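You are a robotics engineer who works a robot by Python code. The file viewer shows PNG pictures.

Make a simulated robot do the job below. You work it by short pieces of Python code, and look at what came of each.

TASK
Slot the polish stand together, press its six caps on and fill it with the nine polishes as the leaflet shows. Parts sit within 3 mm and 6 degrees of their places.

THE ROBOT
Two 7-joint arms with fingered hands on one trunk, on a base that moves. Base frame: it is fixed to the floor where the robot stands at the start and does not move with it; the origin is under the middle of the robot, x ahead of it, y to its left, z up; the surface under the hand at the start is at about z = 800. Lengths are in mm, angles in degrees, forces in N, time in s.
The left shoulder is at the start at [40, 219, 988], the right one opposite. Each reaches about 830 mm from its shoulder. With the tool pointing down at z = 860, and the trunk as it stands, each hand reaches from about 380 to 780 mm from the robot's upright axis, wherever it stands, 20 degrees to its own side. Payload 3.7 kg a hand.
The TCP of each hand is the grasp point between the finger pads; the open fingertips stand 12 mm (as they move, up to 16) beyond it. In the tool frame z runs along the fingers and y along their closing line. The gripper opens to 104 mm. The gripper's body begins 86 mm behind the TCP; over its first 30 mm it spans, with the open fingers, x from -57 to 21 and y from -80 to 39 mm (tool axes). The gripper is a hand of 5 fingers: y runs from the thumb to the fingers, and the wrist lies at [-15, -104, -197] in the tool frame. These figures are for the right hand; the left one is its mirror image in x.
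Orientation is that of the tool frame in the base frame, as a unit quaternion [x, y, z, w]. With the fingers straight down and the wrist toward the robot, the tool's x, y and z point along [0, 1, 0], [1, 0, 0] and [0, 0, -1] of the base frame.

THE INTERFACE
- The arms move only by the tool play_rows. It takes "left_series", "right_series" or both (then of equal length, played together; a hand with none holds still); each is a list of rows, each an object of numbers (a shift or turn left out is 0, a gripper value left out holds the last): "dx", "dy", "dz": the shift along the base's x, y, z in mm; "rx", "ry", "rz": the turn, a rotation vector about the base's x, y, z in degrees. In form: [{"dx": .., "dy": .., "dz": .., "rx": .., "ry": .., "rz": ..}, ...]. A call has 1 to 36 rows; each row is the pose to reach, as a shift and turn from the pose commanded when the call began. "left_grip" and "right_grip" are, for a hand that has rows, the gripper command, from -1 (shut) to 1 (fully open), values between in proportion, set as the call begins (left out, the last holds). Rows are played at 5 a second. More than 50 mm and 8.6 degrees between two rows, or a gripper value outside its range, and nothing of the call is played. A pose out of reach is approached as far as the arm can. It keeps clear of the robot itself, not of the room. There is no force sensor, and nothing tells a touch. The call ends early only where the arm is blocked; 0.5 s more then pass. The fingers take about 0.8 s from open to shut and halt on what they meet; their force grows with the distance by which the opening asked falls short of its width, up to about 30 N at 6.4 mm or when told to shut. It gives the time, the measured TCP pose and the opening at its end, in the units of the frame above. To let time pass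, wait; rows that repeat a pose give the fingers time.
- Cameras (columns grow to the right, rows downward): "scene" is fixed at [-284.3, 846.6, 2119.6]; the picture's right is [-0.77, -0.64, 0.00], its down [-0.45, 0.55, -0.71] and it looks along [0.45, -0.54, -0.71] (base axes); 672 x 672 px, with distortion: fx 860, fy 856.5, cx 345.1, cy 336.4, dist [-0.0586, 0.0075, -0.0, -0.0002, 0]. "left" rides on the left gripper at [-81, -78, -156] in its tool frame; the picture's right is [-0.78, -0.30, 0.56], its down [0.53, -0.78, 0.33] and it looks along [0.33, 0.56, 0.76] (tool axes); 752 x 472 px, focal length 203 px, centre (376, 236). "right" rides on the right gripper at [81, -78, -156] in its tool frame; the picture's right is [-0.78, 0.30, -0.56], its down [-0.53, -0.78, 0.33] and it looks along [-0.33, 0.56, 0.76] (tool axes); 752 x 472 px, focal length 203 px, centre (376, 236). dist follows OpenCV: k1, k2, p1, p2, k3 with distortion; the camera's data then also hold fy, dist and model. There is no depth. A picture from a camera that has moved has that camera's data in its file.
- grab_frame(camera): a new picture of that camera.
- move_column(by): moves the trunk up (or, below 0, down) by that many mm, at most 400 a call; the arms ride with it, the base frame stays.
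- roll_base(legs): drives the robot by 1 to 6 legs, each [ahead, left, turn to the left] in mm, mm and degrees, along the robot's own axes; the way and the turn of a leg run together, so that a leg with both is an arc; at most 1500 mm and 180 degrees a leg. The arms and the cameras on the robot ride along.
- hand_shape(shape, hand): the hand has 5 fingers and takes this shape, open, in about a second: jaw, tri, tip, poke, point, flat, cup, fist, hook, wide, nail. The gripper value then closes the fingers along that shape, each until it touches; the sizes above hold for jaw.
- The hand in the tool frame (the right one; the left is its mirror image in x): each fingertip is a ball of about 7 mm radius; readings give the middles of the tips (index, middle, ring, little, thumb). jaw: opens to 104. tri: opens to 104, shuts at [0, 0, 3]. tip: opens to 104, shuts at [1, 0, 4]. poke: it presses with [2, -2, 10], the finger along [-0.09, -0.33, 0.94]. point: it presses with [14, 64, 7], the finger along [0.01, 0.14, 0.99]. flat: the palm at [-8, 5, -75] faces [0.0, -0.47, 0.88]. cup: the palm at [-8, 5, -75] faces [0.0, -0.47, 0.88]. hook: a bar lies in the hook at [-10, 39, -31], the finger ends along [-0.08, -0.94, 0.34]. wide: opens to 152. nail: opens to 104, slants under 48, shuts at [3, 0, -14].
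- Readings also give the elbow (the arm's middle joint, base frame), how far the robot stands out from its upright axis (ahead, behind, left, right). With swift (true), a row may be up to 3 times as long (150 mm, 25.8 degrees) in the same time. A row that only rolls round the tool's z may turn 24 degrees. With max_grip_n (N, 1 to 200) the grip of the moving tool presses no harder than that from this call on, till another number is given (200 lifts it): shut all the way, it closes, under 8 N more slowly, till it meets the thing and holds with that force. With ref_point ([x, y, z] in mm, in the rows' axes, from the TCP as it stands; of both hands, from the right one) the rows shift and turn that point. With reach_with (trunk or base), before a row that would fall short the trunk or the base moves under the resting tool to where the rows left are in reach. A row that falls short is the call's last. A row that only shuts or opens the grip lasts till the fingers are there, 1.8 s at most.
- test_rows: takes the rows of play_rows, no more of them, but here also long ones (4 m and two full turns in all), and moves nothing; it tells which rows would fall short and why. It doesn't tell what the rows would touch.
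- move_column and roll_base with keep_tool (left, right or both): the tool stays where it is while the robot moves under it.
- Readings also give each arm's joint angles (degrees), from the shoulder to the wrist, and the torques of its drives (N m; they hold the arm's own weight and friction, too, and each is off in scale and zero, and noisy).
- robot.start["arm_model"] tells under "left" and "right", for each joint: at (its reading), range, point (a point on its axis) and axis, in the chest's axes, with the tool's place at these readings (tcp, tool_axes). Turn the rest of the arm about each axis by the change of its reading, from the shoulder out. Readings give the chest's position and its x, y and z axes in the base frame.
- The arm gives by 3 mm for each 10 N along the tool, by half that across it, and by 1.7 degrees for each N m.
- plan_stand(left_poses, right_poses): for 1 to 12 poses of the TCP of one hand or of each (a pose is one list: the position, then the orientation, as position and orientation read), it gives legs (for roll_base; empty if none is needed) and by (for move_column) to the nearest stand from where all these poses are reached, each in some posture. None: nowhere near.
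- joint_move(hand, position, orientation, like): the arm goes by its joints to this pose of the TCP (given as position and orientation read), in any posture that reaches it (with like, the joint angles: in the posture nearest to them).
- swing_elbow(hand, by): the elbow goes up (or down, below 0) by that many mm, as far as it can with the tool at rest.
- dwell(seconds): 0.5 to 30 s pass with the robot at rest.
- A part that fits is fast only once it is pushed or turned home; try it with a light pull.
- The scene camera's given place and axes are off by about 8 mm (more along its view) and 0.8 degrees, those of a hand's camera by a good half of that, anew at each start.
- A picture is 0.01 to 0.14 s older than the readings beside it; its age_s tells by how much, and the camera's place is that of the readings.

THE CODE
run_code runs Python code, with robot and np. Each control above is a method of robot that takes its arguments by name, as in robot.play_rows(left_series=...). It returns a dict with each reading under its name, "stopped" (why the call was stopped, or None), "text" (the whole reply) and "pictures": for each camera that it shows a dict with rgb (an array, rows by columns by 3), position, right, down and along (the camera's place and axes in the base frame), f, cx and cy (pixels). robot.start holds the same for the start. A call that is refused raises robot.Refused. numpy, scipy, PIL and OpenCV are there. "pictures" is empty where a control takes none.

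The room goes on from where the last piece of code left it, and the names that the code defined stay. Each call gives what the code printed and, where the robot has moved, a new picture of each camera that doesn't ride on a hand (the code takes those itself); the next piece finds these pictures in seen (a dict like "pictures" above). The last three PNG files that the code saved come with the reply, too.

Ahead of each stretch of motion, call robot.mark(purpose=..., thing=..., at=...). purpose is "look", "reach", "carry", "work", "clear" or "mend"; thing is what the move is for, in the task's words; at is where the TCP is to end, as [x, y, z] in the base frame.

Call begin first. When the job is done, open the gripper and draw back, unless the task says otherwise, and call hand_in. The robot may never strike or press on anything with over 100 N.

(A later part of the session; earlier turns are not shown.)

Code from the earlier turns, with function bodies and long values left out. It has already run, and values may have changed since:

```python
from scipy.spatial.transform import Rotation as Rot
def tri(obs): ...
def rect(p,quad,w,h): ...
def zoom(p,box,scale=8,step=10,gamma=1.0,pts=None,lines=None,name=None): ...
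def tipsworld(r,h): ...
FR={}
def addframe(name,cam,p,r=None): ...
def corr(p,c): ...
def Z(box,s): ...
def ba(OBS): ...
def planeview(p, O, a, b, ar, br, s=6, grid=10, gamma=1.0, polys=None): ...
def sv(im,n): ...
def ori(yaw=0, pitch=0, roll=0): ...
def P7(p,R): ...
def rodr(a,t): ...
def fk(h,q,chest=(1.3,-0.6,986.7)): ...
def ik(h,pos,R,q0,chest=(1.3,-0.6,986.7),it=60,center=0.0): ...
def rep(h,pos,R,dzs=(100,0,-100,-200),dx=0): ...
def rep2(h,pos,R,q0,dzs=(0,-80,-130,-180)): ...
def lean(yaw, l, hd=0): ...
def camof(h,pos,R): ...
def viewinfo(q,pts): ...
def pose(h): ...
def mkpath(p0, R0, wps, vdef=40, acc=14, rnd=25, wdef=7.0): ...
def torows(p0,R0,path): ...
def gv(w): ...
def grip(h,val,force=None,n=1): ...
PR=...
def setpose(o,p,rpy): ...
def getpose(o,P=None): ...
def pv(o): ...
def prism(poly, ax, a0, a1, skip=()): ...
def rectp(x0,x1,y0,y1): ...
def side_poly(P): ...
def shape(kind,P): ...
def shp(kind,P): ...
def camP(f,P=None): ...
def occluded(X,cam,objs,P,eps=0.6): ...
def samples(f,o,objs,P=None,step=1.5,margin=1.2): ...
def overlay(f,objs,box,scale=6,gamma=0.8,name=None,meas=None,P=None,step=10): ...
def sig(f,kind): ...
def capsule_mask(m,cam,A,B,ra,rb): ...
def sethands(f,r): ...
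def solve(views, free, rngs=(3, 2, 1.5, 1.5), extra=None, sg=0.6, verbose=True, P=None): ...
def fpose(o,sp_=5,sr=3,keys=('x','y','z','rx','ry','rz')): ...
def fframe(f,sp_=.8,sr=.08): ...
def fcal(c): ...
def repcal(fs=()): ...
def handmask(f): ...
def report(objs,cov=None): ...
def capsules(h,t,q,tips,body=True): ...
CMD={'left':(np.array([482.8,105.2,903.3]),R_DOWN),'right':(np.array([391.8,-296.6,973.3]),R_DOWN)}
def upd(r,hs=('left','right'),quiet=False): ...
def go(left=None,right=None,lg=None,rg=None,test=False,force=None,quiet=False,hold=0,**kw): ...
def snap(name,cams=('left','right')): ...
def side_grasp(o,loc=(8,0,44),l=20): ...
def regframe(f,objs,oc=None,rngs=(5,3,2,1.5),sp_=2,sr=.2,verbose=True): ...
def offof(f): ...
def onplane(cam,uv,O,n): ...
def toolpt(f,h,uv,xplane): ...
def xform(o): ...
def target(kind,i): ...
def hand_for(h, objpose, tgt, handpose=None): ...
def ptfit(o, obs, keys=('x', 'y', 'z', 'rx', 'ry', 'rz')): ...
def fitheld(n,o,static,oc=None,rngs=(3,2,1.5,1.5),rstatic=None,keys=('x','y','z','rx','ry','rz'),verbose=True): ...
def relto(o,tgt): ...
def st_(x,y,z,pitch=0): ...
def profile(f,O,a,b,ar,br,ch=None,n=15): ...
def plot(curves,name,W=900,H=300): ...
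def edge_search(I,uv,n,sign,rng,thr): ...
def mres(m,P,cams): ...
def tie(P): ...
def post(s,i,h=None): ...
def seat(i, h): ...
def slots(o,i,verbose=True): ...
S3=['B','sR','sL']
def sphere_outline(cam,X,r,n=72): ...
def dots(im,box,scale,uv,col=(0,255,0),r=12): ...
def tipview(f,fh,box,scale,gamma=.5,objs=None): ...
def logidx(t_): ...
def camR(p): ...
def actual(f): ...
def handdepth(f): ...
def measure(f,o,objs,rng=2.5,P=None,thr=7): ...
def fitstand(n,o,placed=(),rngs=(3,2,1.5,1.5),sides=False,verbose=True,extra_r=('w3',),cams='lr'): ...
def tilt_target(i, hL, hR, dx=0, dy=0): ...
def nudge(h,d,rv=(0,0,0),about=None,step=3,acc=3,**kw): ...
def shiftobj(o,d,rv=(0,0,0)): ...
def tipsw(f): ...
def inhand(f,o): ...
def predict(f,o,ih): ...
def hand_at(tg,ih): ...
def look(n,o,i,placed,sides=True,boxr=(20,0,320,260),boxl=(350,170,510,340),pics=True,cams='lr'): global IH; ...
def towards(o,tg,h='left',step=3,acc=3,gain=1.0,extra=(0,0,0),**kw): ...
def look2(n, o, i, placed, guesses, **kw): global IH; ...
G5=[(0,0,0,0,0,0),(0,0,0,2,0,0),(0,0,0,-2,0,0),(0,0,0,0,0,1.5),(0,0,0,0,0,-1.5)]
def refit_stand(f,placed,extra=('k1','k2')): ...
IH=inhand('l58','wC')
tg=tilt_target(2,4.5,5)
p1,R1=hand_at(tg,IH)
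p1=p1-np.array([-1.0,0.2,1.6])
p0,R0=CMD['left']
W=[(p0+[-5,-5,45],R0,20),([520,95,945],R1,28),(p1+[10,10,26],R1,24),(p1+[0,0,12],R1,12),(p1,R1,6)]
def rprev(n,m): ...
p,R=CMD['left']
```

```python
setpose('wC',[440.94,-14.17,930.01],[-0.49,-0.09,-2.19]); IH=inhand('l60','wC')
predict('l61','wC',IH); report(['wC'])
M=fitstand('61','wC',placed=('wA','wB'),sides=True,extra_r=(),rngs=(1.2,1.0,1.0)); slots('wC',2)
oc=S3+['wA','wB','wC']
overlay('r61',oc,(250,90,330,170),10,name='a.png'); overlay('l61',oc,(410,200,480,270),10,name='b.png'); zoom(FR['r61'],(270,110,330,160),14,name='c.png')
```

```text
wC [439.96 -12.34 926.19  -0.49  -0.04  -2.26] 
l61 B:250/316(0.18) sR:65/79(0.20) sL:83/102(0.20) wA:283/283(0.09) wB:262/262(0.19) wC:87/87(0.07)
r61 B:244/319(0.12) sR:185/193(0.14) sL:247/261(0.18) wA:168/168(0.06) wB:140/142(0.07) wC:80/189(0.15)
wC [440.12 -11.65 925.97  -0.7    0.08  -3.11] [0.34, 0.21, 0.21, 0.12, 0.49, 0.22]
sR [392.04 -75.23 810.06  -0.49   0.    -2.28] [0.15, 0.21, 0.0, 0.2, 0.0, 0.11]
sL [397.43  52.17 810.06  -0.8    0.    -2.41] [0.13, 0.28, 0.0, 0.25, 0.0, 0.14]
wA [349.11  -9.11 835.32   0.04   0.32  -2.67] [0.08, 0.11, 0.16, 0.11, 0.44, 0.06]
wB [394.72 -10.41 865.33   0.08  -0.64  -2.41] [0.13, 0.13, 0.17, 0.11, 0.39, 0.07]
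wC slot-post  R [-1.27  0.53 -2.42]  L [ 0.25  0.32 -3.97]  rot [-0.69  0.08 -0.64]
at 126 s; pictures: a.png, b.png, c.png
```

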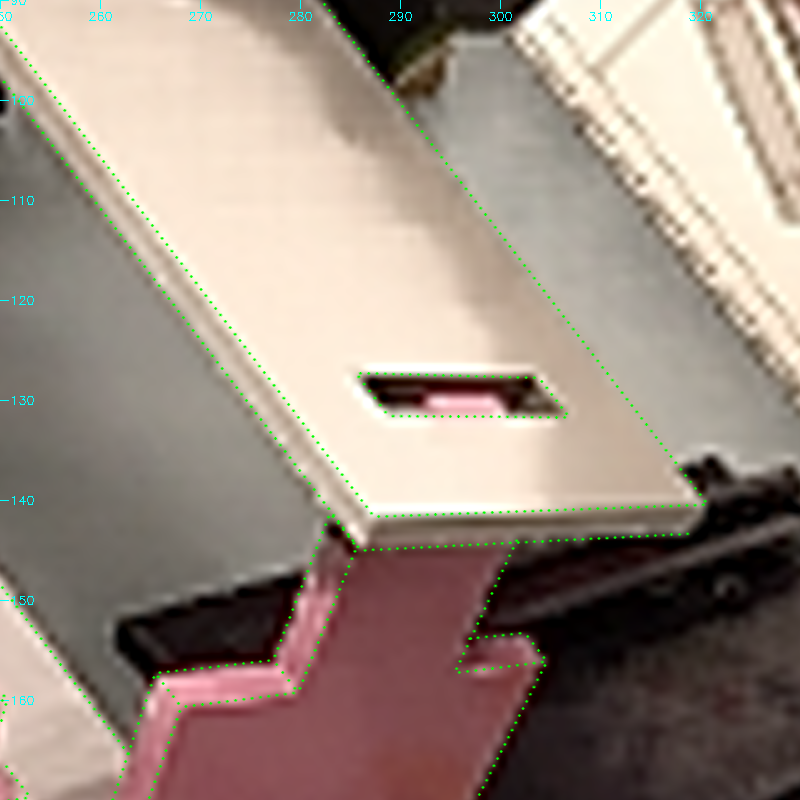

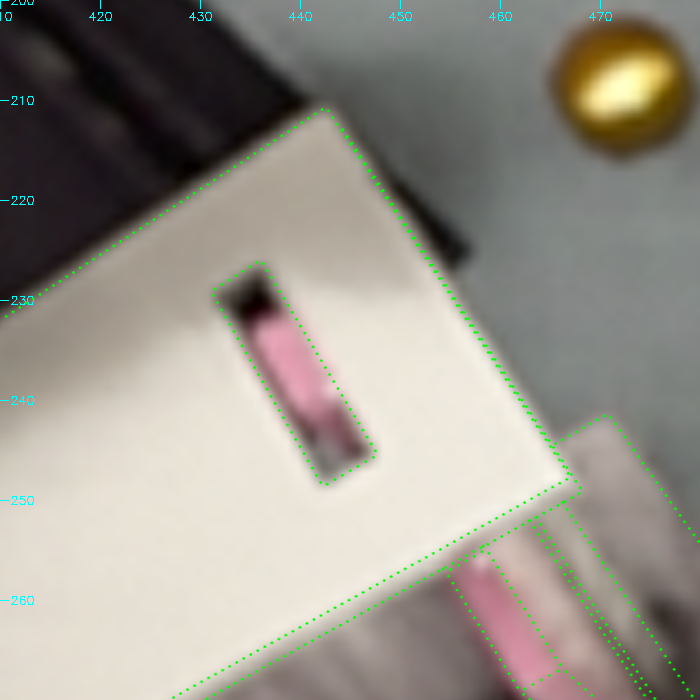

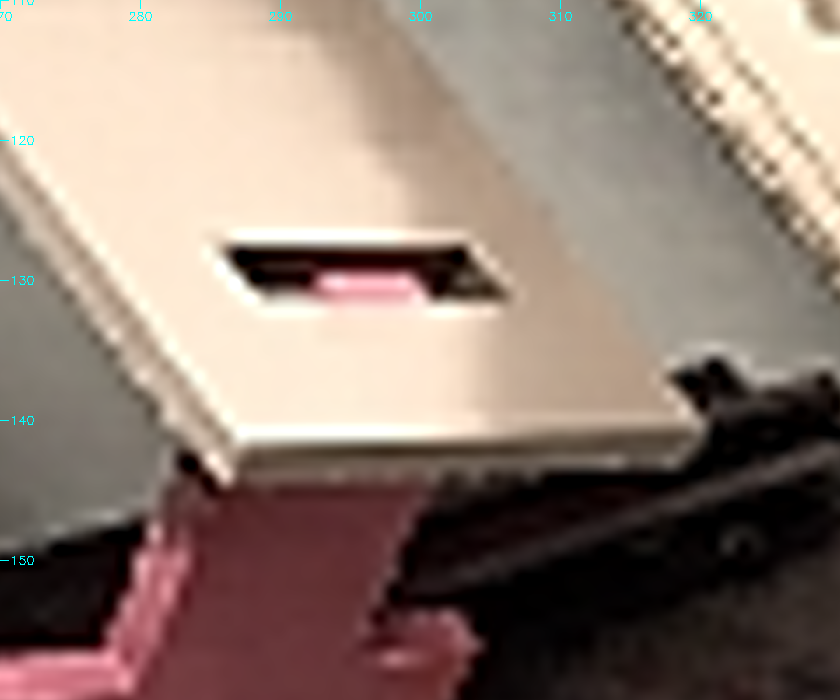

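```python
p,R=CMD['left']; R2=Rot.from_rotvec(np.radians([0.6,0,0.1]))*R
go(left=[(p+[0.3,-1.3,-1],R2,1.5),(p+[0.4,-1.5,-8.8],R2,3)],acc=3,rnd=0)
rprev('62','61')
def look3(n,o,i,placed,boxr=(130,0,330,200),boxl=(350,190,490,320),rngs=(1.3,1.1,1.0),setih=True):
    global IH
    snap(n); oc=S3+list(placed)+[o]
    predict('l'+n,o,IH); regframe('l'+n,S3+list(placed),oc,rngs=(4,3,2,1.5),verbose=False); predict('l'+n,o,IH)
    fitstand(n,o,placed=placed,sides=True,extra_r=(),rngs=rngs); s=slots(o,i)
    ih=inhand('l'+n,o); print('in-hand change',(ih[0]-IH[0]).round(2),np.degrees((ih[1]*IH[1].inv()).as_rotvec()).round(2),'off',[a.round(2) for a in offof('l'+n)])
    if setih: IH=ih
    overlay('r'+n,oc,boxr,5,name='a.png'); overlay('l'+n,oc,boxl,7,name='b.png')
    return s
s=look3('62','wC',2,('wA','wB'),setih=False)
```

```text
left t 127.8 p [440.7 -14.2 918. ] -cmd [-2.2 -1.3  0.8] [-0.06 -0.05 -0.18] w 34.8 q [128.7, 15.8, -87.0, 94.0, 91.4, -92.4, 75.3] tq [10.6, 3.03, 5.19, -4.5, -1.11, 0.16, 0.34] el [286.1, 286.4, 1052.6]
l62 B:235/301(0.19) sR:66/93(0.21) sL:87/107(0.21) wA:290/291(0.08) wB:269/270(0.17) wC:88/88(0.10)
r62 B:248/320(0.12) sR:189/196(0.15) sL:228/246(0.16) wA:166/167(0.06) wB:138/138(0.07) wC:166/179(0.13)
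wC [440.22 -13.24 916.32   0.2   -1.12  -3.18] [0.23, 0.19, 0.2, 0.12, 0.28, 0.13]
sR [392.05 -75.28 810.06   0.25   0.    -2.28] [0.15, 0.21, 0.0, 0.19, 0.0, 0.11]
sL [397.37  52.09 810.06   0.02   0.    -2.49] [0.13, 0.28, 0.0, 0.25, 0.0, 0.15]
wA [349.09  -9.37 835.21   0.01   0.18  -2.67] [0.08, 0.11, 0.16, 0.11, 0.44, 0.06]
wB [394.65 -11.13 865.29   0.05  -0.67  -2.39] [0.13, 0.13, 0.17, 0.12, 0.39, 0.07]
wC slot-post  R [ -1.12   0.47 -13.09]  L [  0.64   0.53 -12.64]  rot [ 0.19 -1.13 -0.71]
in-hand change [0.49 0.11 0.49] [-1.15 -0.1   0.93] off [array([-2.36, -0.47,  0.02]), array([-0.1 ,  0.07, -0.19])]
at 128 s; pictures: scene, a.png, b.png
```

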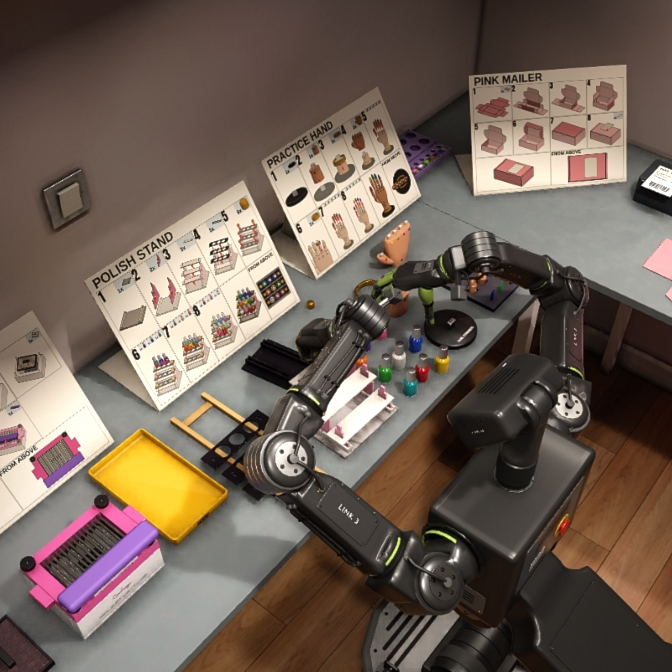

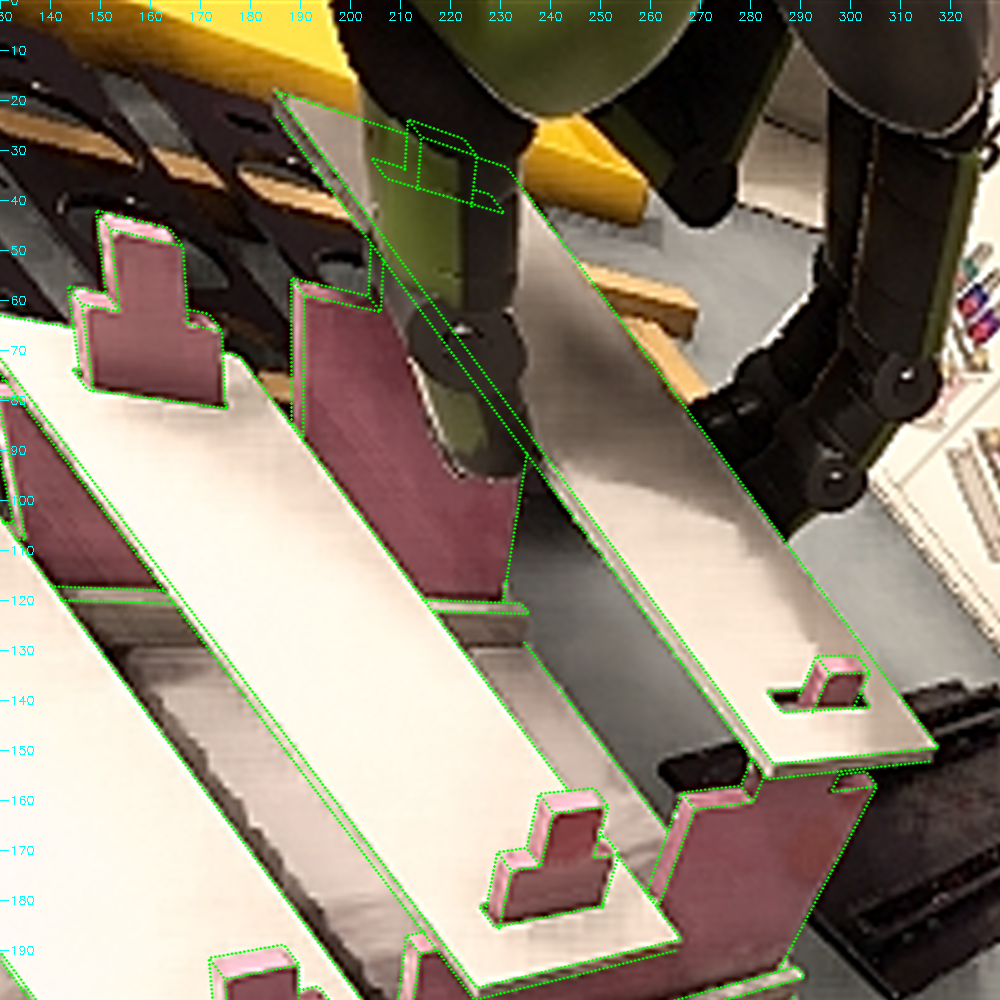

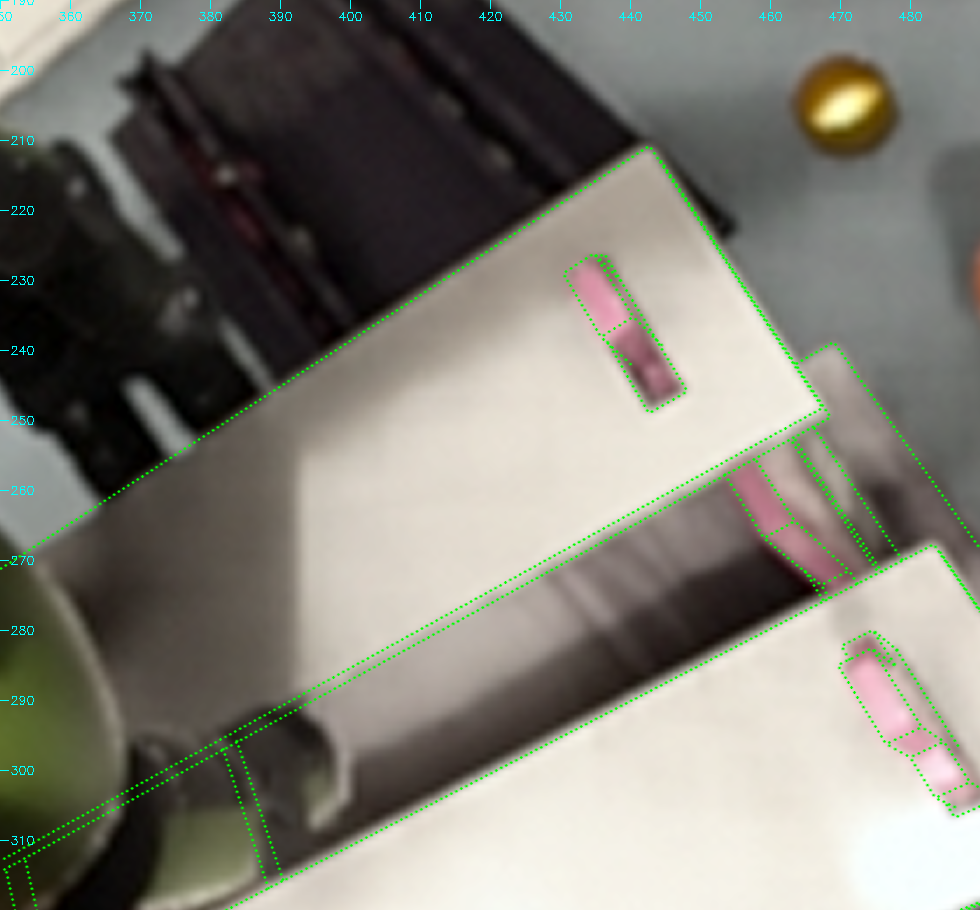

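```python
IH=inhand('l62','wC')
nudge('left',[0.25,-0.3,0],rv=(-0.1,0.5,0.75),about=getpose('wC')[0],step=1,acc=1)
rprev('63','62'); s=look3('63','wC',2,('wA','wB'))
if max(abs(s[0][0]),abs(s[1][0]))<0.45:
    nudge('left',[0,0,-4],step=2,acc=2); rprev('64','63'); s=look3('64','wC',2,('wA','wB'),setih=False)
```

```text
left t 129.3 p [442.  -14.5 918.5] -cmd [-1.1 -1.3  1.3] [ 0.13 -0.15  0.05] w 34.8 q [128.8, 15.4, -87.1, 93.1, 91.6, -93.1, 75.5] tq [11.8, 2.34, 4.89, -4.48, -1.11, 0.13, 0.3] el [282.1, 283.5, 1052.7]
l63 B:236/299(0.19) sR:73/96(0.14) sL:88/113(0.20) wA:288/290(0.08) wB:269/269(0.18) wC:87/87(0.09)
r63 B:253/320(0.11) sR:190/199(0.12) sL:231/250(0.22) wA:168/168(0.07) wB:139/139(0.08) wC:158/182(0.09)
wC [441.35 -13.59 917.43   0.23  -0.72  -2.07] [0.23, 0.19, 0.2, 0.12, 0.26, 0.13]
sR [392.08 -75.2  810.06   0.26   0.    -2.22] [0.14, 0.19, 0.0, 0.17, 0.0, 0.11]
sL [397.31  52.15 810.06   0.03   0.    -2.49] [0.13, 0.29, 0.0, 0.25, 0.0, 0.15]
wA [349.08  -9.35 835.19   0.06   0.13  -2.62] [0.08, 0.1, 0.16, 0.11, 0.43, 0.06]
wB [394.61 -11.08 865.34   0.06  -0.7   -2.34] [0.13, 0.13, 0.17, 0.12, 0.39, 0.07]
wC slot-post  R [  1.2    0.06 -12.01]  L [  0.57   0.2  -11.49]  rot [ 0.24 -0.72  0.4 ]
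in-hand change [-0.05 -0.05 -0.04] [ 0.19 -0.03 -0.07] off [array([-1.44, -0.49,  1.11]), array([ 0.07, -0.22,  0.09])]
at 129 s; pictures: scene, a.png, b.png
```

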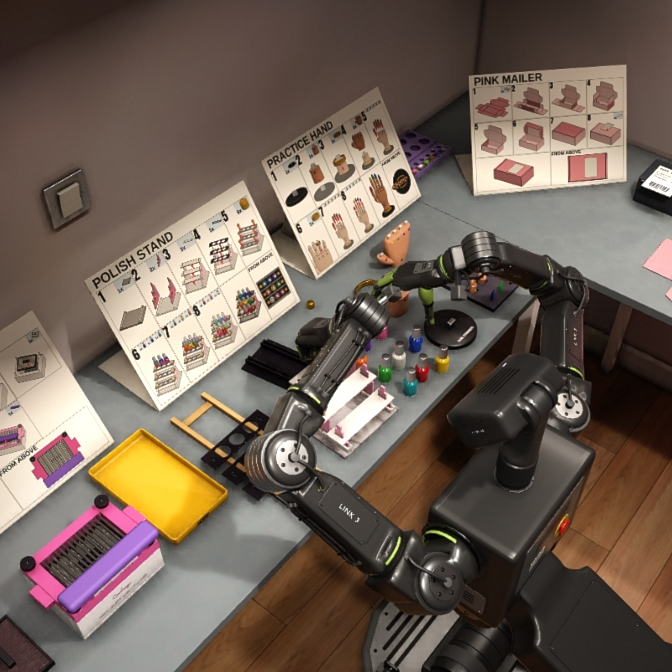

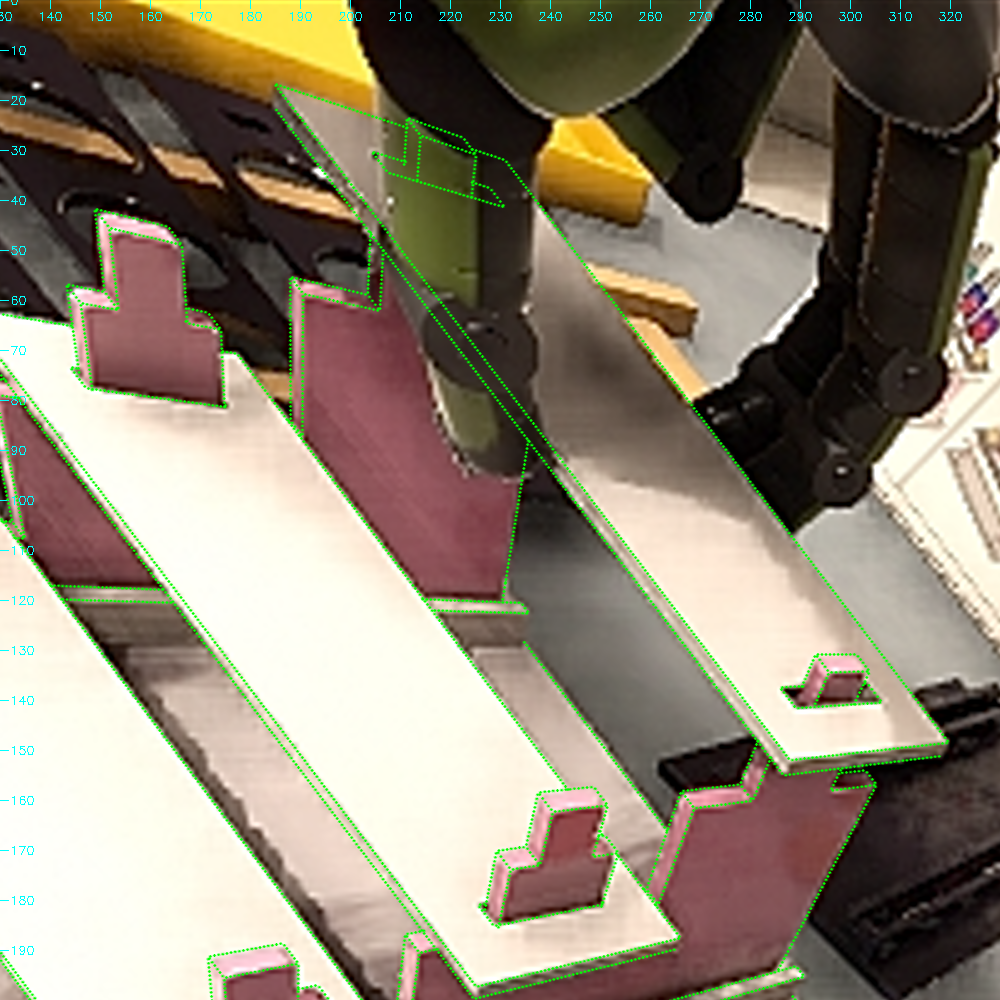

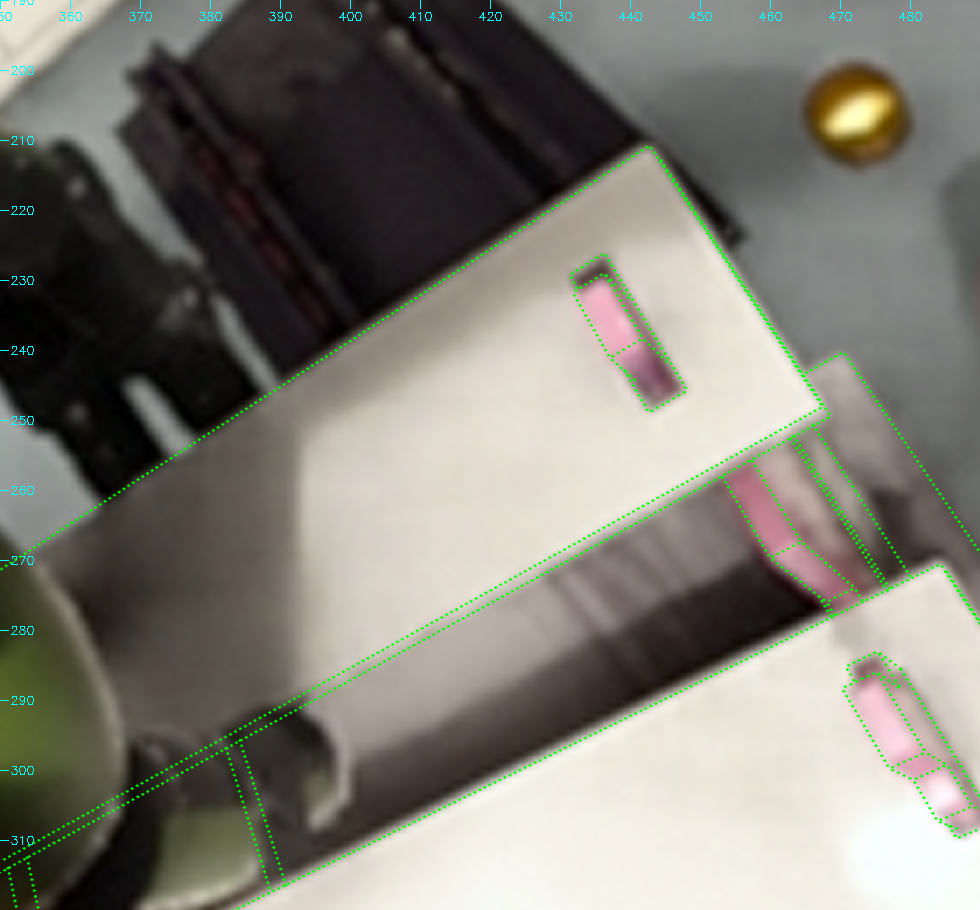

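```python
nudge('left',[-0.15,0,-4.5],step=1.6,acc=2); rprev('64','63'); s=look3('64','wC',2,('wA','wB'),setih=False)
```

```text
left t 130.2 p [442.3 -13.6 913.2] -cmd [-0.7 -0.4  0.5] [ 0.13 -0.15  0.05] w 35.2 q [128.4, 15.5, -87.3, 93.9, 91.3, -92.8, 76.2] tq [10.8, 2.21, 5.14, -3.95, -1.07, 0.21, 0.3] el [283.2, 286.6, 1048.7]
l64 B:244/301(0.21) sR:72/95(0.21) sL:85/112(0.20) wA:296/296(0.08) wB:269/269(0.19) wC:43/93(0.18)
r64 B:250/320(0.12) sR:187/195(0.14) sL:221/240(0.17) wA:167/168(0.06) wB:138/138(0.08) wC:159/190(0.31)
wC [439.18 -13.81 915.04  -0.35  -3.92  -1.83] [0.32, 0.2, 0.27, 0.18, 0.38, 0.2]
sR [392.12 -75.2  810.06   0.38   0.    -2.26] [0.15, 0.2, 0.0, 0.18, 0.0, 0.11]
sL [397.37  52.2  810.06   0.16   0.    -2.47] [0.13, 0.29, 0.0, 0.26, 0.0, 0.16]
wA [349.11  -9.41 835.19   0.08   0.21  -2.62] [0.08, 0.1, 0.16, 0.11, 0.42, 0.06]
wB [394.68 -11.17 865.26   0.08  -0.71  -2.35] [0.13, 0.13, 0.17, 0.12, 0.4, 0.07]
wC slot-post  R [ -0.55  -0.04 -13.74]  L [ -1.67   0.   -14.53]  rot [-0.33 -3.92  0.63]
in-hand change [-0.38 -1.87 -1.91] [-3.22 -0.54 -0.29] off [array([-1.56, -0.35,  1.32]), array([ 0.03, -0.18,  0.1 ])]
at 130 s; pictures: scene, a.png, b.png
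```

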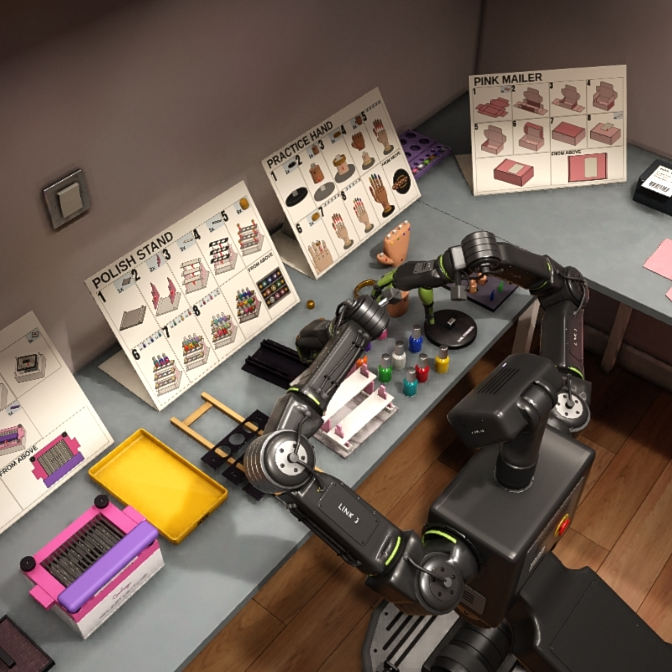

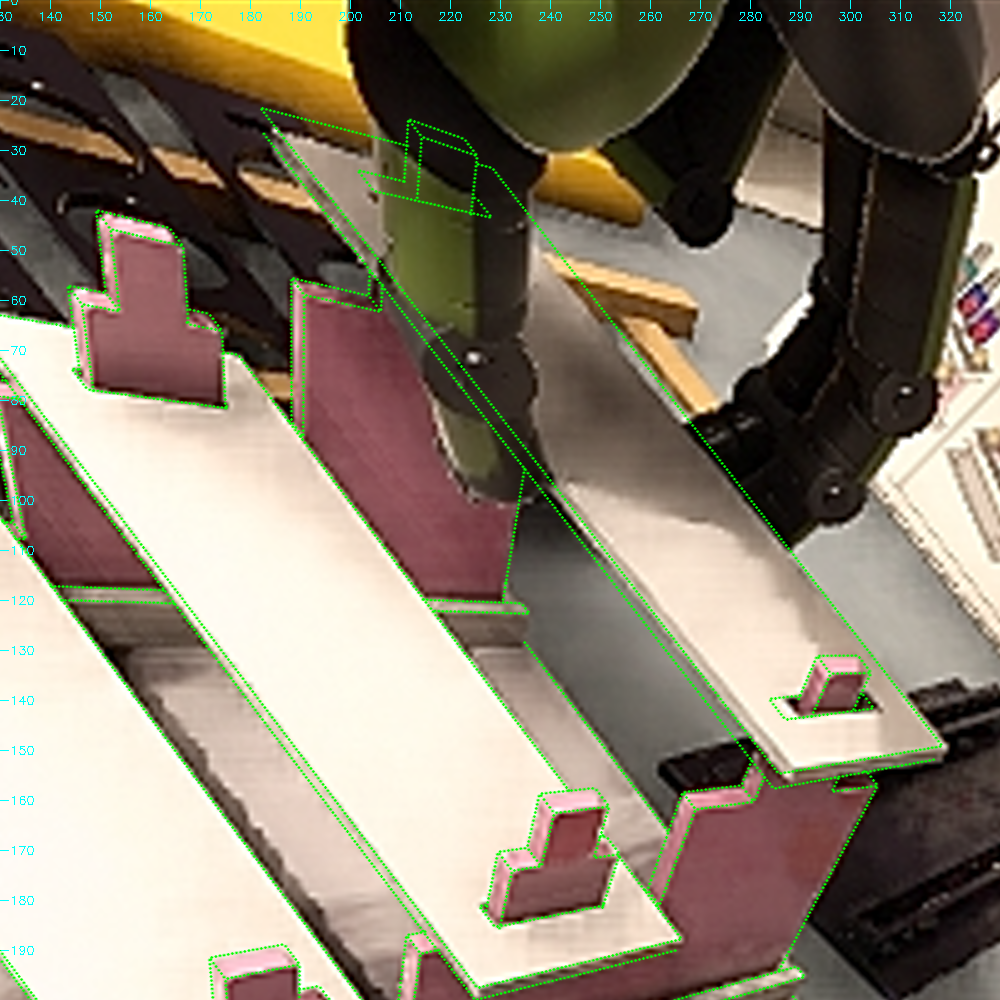

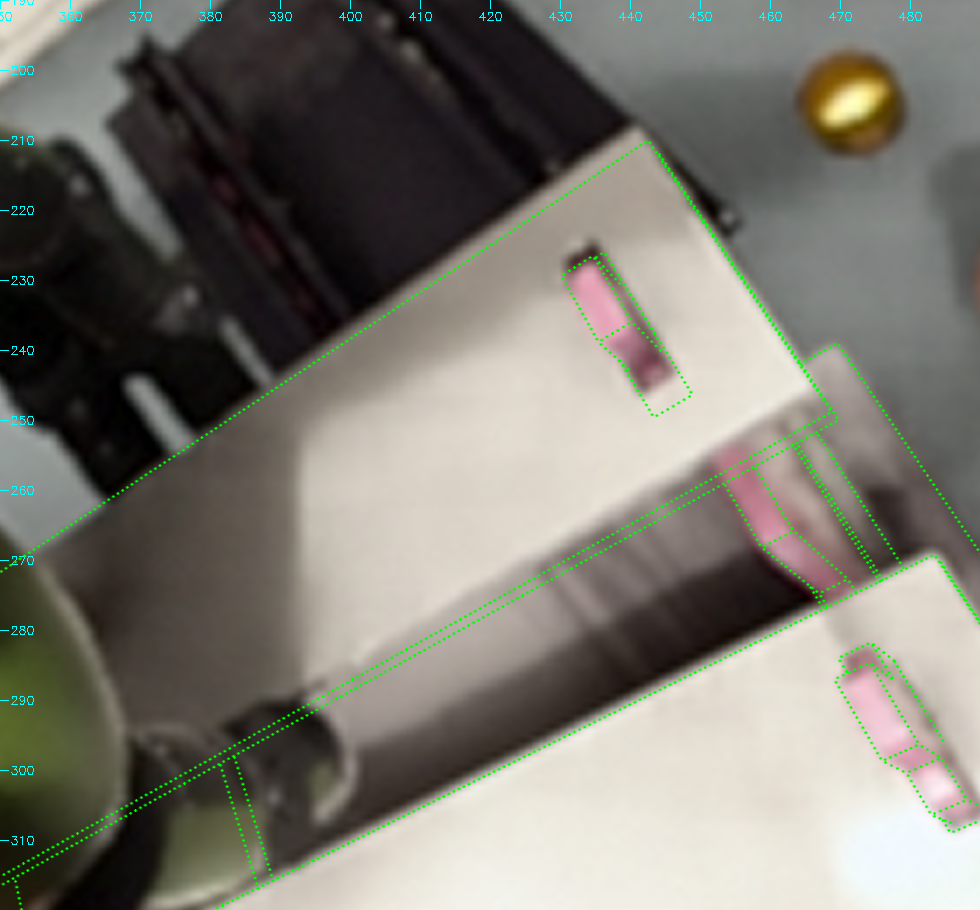

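```python
setpose('wC',[441.3,-13.6,913.6],[-2.0,-0.5,-2.0])
M=fitstand('64','wC',placed=('wA','wB'),sides=True,extra_r=(),rngs=(1.8,1.3,1.0)); slots('wC',2)
t,R=getpose('wC'); print(R.inv().apply(tipsw('l64')-t).round(1))
oc=S3+['wA','wB','wC']; overlay('r64',oc,(170,0,330,170),6,name='a.png'); overlay('l64',oc,(380,190,490,300),8,name='b.png')
```

```text
l64 B:245/304(0.22) sR:74/100(0.21) sL:85/113(0.21) wA:296/296(0.08) wB:270/270(0.17) wC:90/91(0.11)
r64 B:250/320(0.12) sR:188/197(0.14) sL:220/242(0.17) wA:167/168(0.05) wB:138/138(0.08) wC:165/175(0.11)
wC [441.59 -13.83 913.01  -1.85  -0.19  -1.44] [0.23, 0.19, 0.2, 0.11, 0.25, 0.14]
sR [392.13 -75.21 810.06   0.36   0.    -2.27] [0.15, 0.2, 0.0, 0.18, 0.0, 0.11]
sL [397.35  52.2  810.06   0.15   0.    -2.47] [0.13, 0.29, 0.0, 0.25, 0.0, 0.16]
wA [349.1   -9.39 835.16   0.08   0.21  -2.61] [0.08, 0.1, 0.16, 0.11, 0.42, 0.06]
wB [394.67 -11.14 865.27   0.07  -0.75  -2.34] [0.13, 0.13, 0.17, 0.12, 0.39, 0.07]
wC slot-post  R [  2.07  -0.06 -14.1 ]  L [  0.06  -0.07 -18.24]  rot [-1.85 -0.21  1.02]
[[ 24.6  -9.6  -3.5]
 [ 25.1   9.3  -2.4]
 [ -4.2  22.8  67.2]
 [ -5.7  32.5  72.8]
 [-26.4   0.4  -2.4]]
at 130 s; pictures: a.png, b.png
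```

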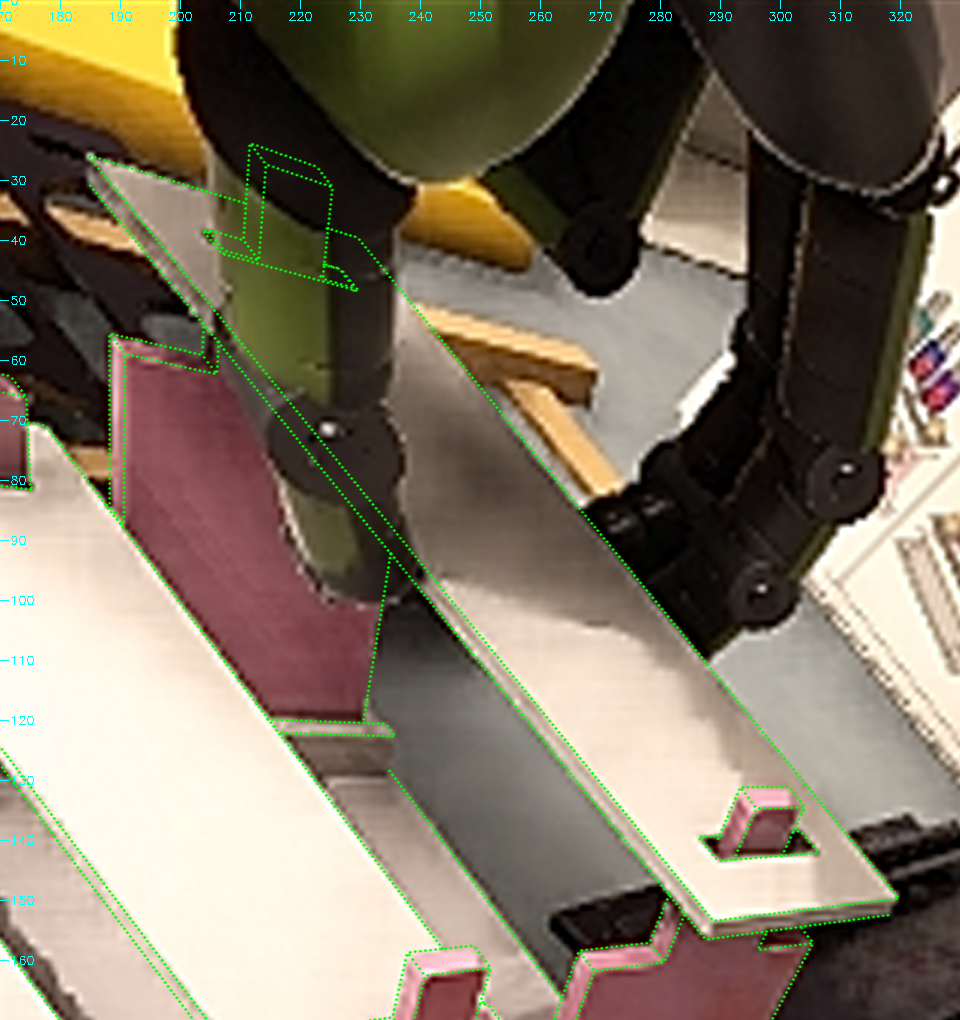

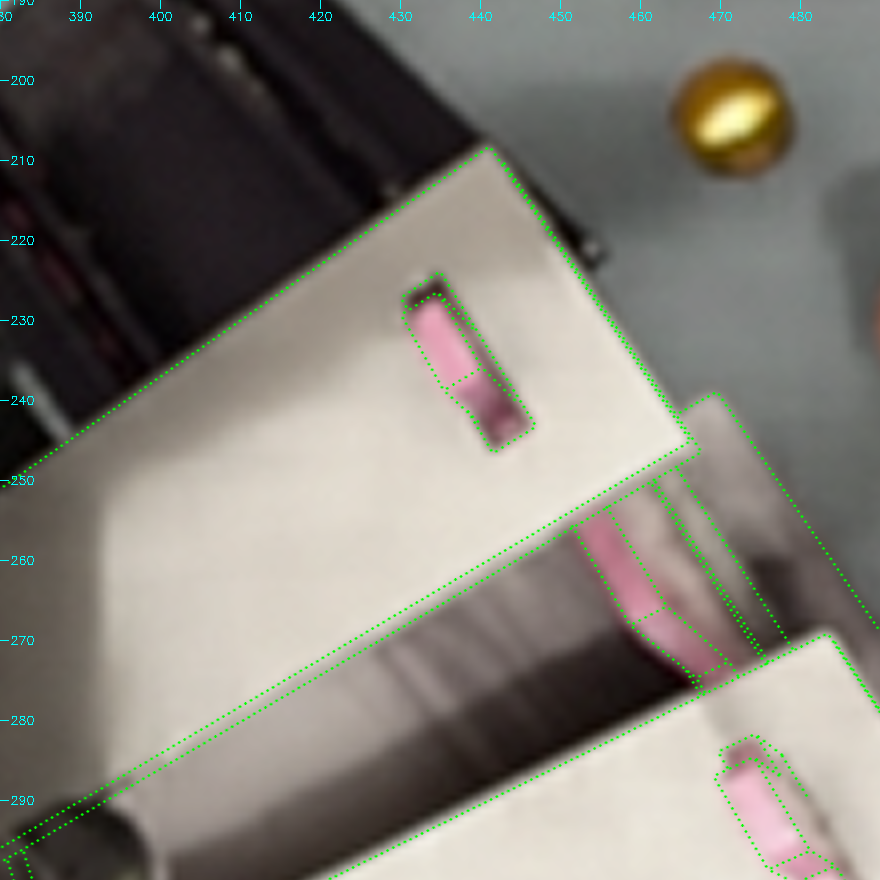

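```python
t,R=getpose('wC'); piv=t+R.apply([0,63.9,-2])
nudge('left',[-0.15,0,0.2],rv=(0.1,0,-1.0),about=piv,step=1,acc=1)
rprev('65','64'); s=look3('65','wC',2,('wA','wB'),setih=False,rngs=(2,1.5,1.1,1.0))
```

```text
left t 131.6 p [439.8 -12.7 913.2] -cmd [-1.9  0.4  0.5] [ 0.11 -0.23  0.08] w 35.1 q [128.2, 15.8, -87.0, 94.3, 91.3, -92.4, 75.5] tq [10.32, 2.75, 5.76, -3.96, -1.12, 0.25, 0.28] el [286.7, 288.0, 1049.6]
l65 B:245/296(0.19) sR:75/93(0.19) sL:86/106(0.20) wA:296/296(0.08) wB:267/267(0.20) wC:69/88(0.18)
r65 B:250/320(0.11) sR:184/190(0.13) sL:222/238(0.21) wA:167/168(0.06) wB:138/138(0.08) wC:143/167(0.26)
wC [439.84 -13.99 911.88  -0.58  -4.14  -3.8 ] [0.24, 0.19, 0.21, 0.13, 0.39, 0.15]
sR [392.12 -75.2  810.06   0.33   0.    -2.24] [0.15, 0.2, 0.0, 0.18, 0.0, 0.11]
sL [397.08  52.24 810.06   0.22   0.    -2.45] [0.13, 0.3, 0.0, 0.26, 0.0, 0.16]
wA [348.97  -9.4  835.2    0.06   0.14  -2.54] [0.08, 0.1, 0.16, 0.11, 0.42, 0.06]
wB [394.49 -11.26 865.33   0.02  -0.68  -2.26] [0.13, 0.13, 0.17, 0.12, 0.39, 0.07]
wC slot-post  R [ -2.08  -0.32 -16.64]  L [  1.52  -0.13 -17.93]  rot [-0.62 -4.14 -1.35]
in-hand change [-0.24 -0.03 -0.33] [-3.5  -0.9   0.62] off [array([-1.5 , -0.66, -0.36]), array([ 0.03, -0.16,  0.04])]
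at 132 s; pictures: scene, a.png, b.png
```

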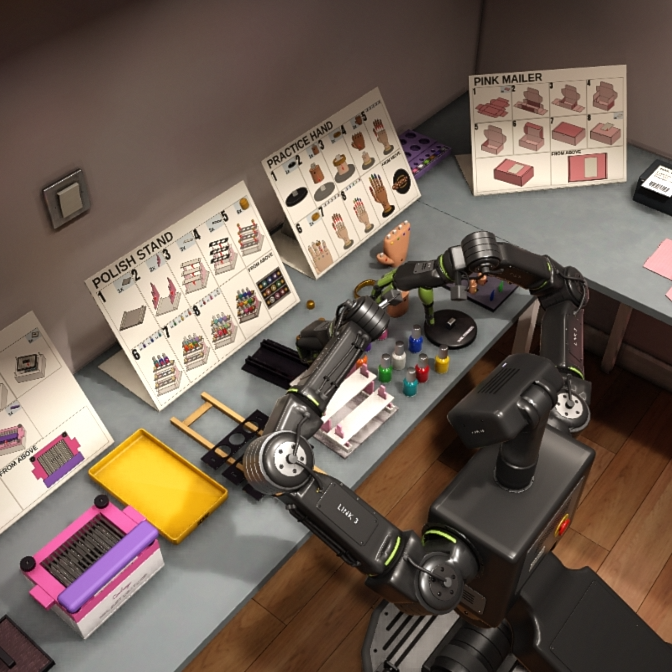

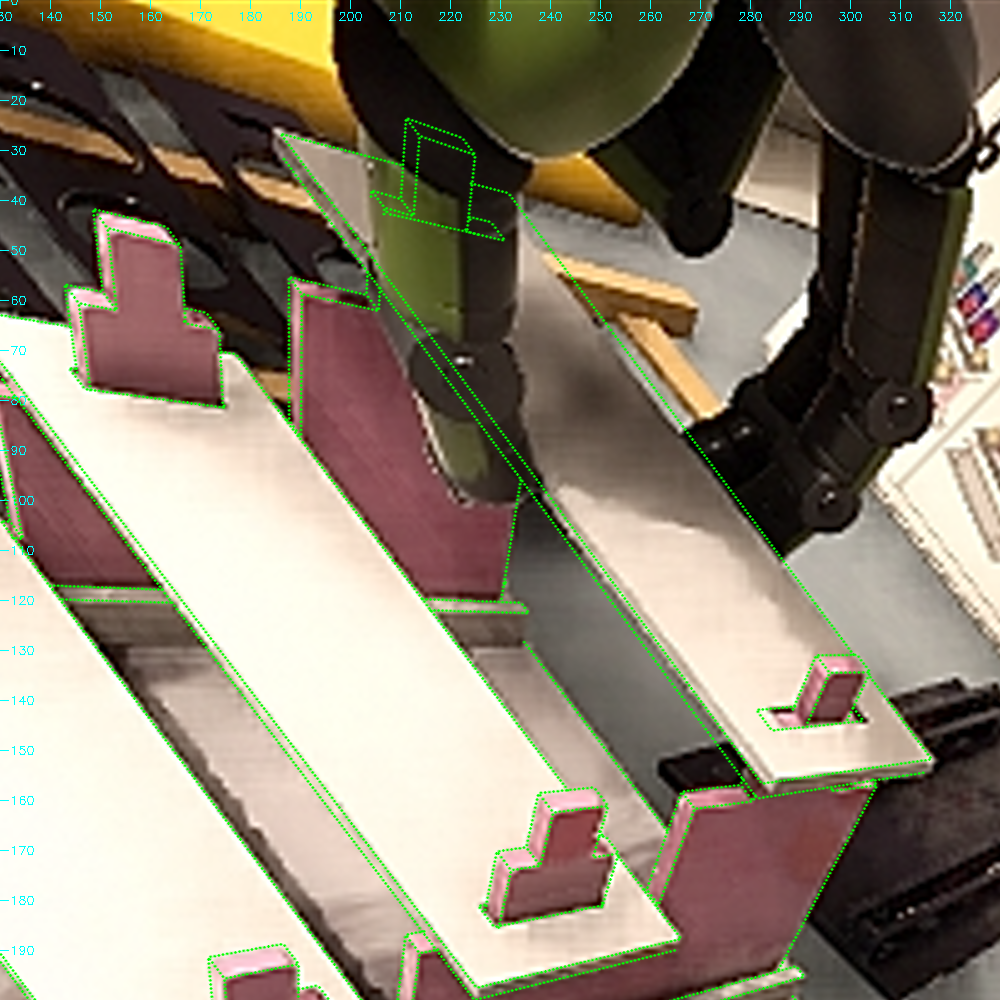

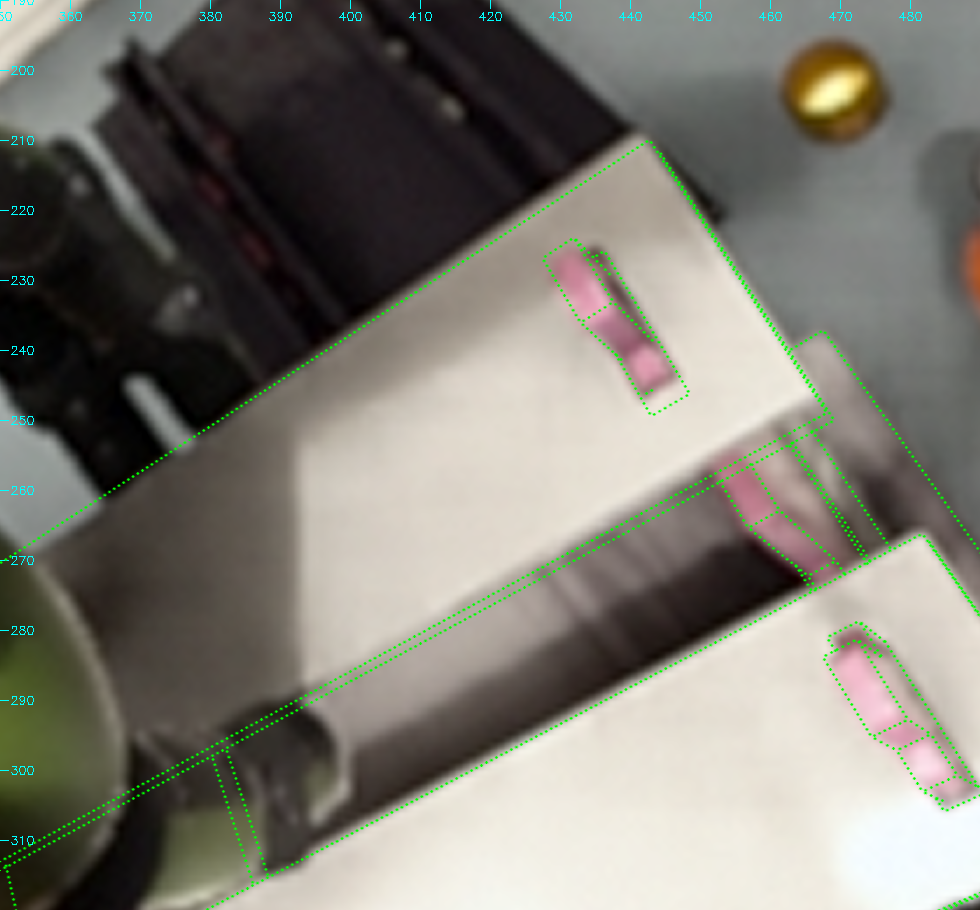

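```python
setpose('wC',[440.3,-13.9,911.8],[-0.8,-0.3,-2.5])
M=fitstand('65','wC',placed=('wA','wB'),sides=True,extra_r=(),rngs=(1.2,1.0,1.0)); s=slots('wC',2)
if s[0][2]<-15.5 and s[1][2]<-15.5 and abs(s[0][0])<0.8:
    IH=inhand('l65','wC')
    nudge('left',[0.3,0.2,-16.6],rv=(0.6,0,0),step=4,acc=3)
    rprev('66','65'); s=look3('66','wC',2,('wA','wB'),setih=False)
```

```text
l65 B:247/298(0.20) sR:77/97(0.19) sL:86/106(0.21) wA:296/296(0.08) wB:266/266(0.21) wC:87/87(0.12)
r65 B:249/320(0.11) sR:186/192(0.14) sL:218/239(0.21) wA:167/168(0.06) wB:139/139(0.08) wC:162/168(0.11)
wC [440.49 -14.01 911.49  -0.86   0.09  -2.65] [0.23, 0.19, 0.2, 0.12, 0.25, 0.14]
sR [392.11 -75.2  810.06   0.33   0.    -2.24] [0.15, 0.2, 0.0, 0.18, 0.0, 0.11]
sL [397.07  52.24 810.06   0.22   0.    -2.45] [0.13, 0.3, 0.0, 0.26, 0.0, 0.17]
wA [348.97  -9.4  835.19   0.06   0.14  -2.54] [0.08, 0.1, 0.16, 0.11, 0.42, 0.06]
wB [394.49 -11.27 865.33   0.02  -0.63  -2.26] [0.13, 0.13, 0.17, 0.12, 0.39, 0.07]
wC slot-post  R [ -0.37  -0.35 -16.72]  L [  0.56  -0.14 -18.66]  rot [-0.86  0.09 -0.18]
left t 133.0 p [439.9 -11.2 897.7] -cmd [-2.1  1.7  1.6] [-0.07  0.17  0.08] w 35.1 q [126.9, 16.2, -87.7, 96.3, 90.3, -91.9, 76.7] tq [10.62, 2.88, 5.33, -4.04, -1.04, 0.12, 0.2] el [286.7, 290.0, 1047.0]
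l66 B:257/305(0.21) sR:84/108(0.20) sL:98/118(0.19) wA:313/313(0.08) wB:262/270(0.19) wC:73/73(0.10)
r66 B:239/318(0.12) sR:184/191(0.15) sL:200/224(0.23) wA:168/168(0.06) wB:141/141(0.08) wC:140/147(0.09)
wC [440.45 -12.79 896.06  -0.56   0.55  -2.56] [0.22, 0.18, 0.22, 0.13, 0.28, 0.14]
sR [391.77 -75.17 810.06   0.16   0.    -2.26] [0.14, 0.19, 0.0, 0.17, 0.0, 0.11]
sL [397.06  52.34 810.06  -0.03   0.    -2.28] [0.13, 0.37, 0.0, 0.3, 0.0, 0.22]
wA [348.78  -9.32 835.28   0.03   0.18  -2.64] [0.08, 0.1, 0.15, 0.1, 0.41, 0.05]
wB [394.32 -11.07 865.36   0.02  -0.6   -2.37] [0.13, 0.12, 0.17, 0.11, 0.37, 0.07]
wC slot-post  R [ -0.05   0.55 -32.49]  L [  0.36   0.47 -33.75]  rot [-0.56  0.55 -0.09]
in-hand change [0.12 0.02 0.11] [ 0.01 -0.14 -0.05] off [array([-1.86,  0.22,  0.96]), array([-0.1 ,  0.27,  0.07])]
at 133 s; pictures: scene, a.png, b.png
```

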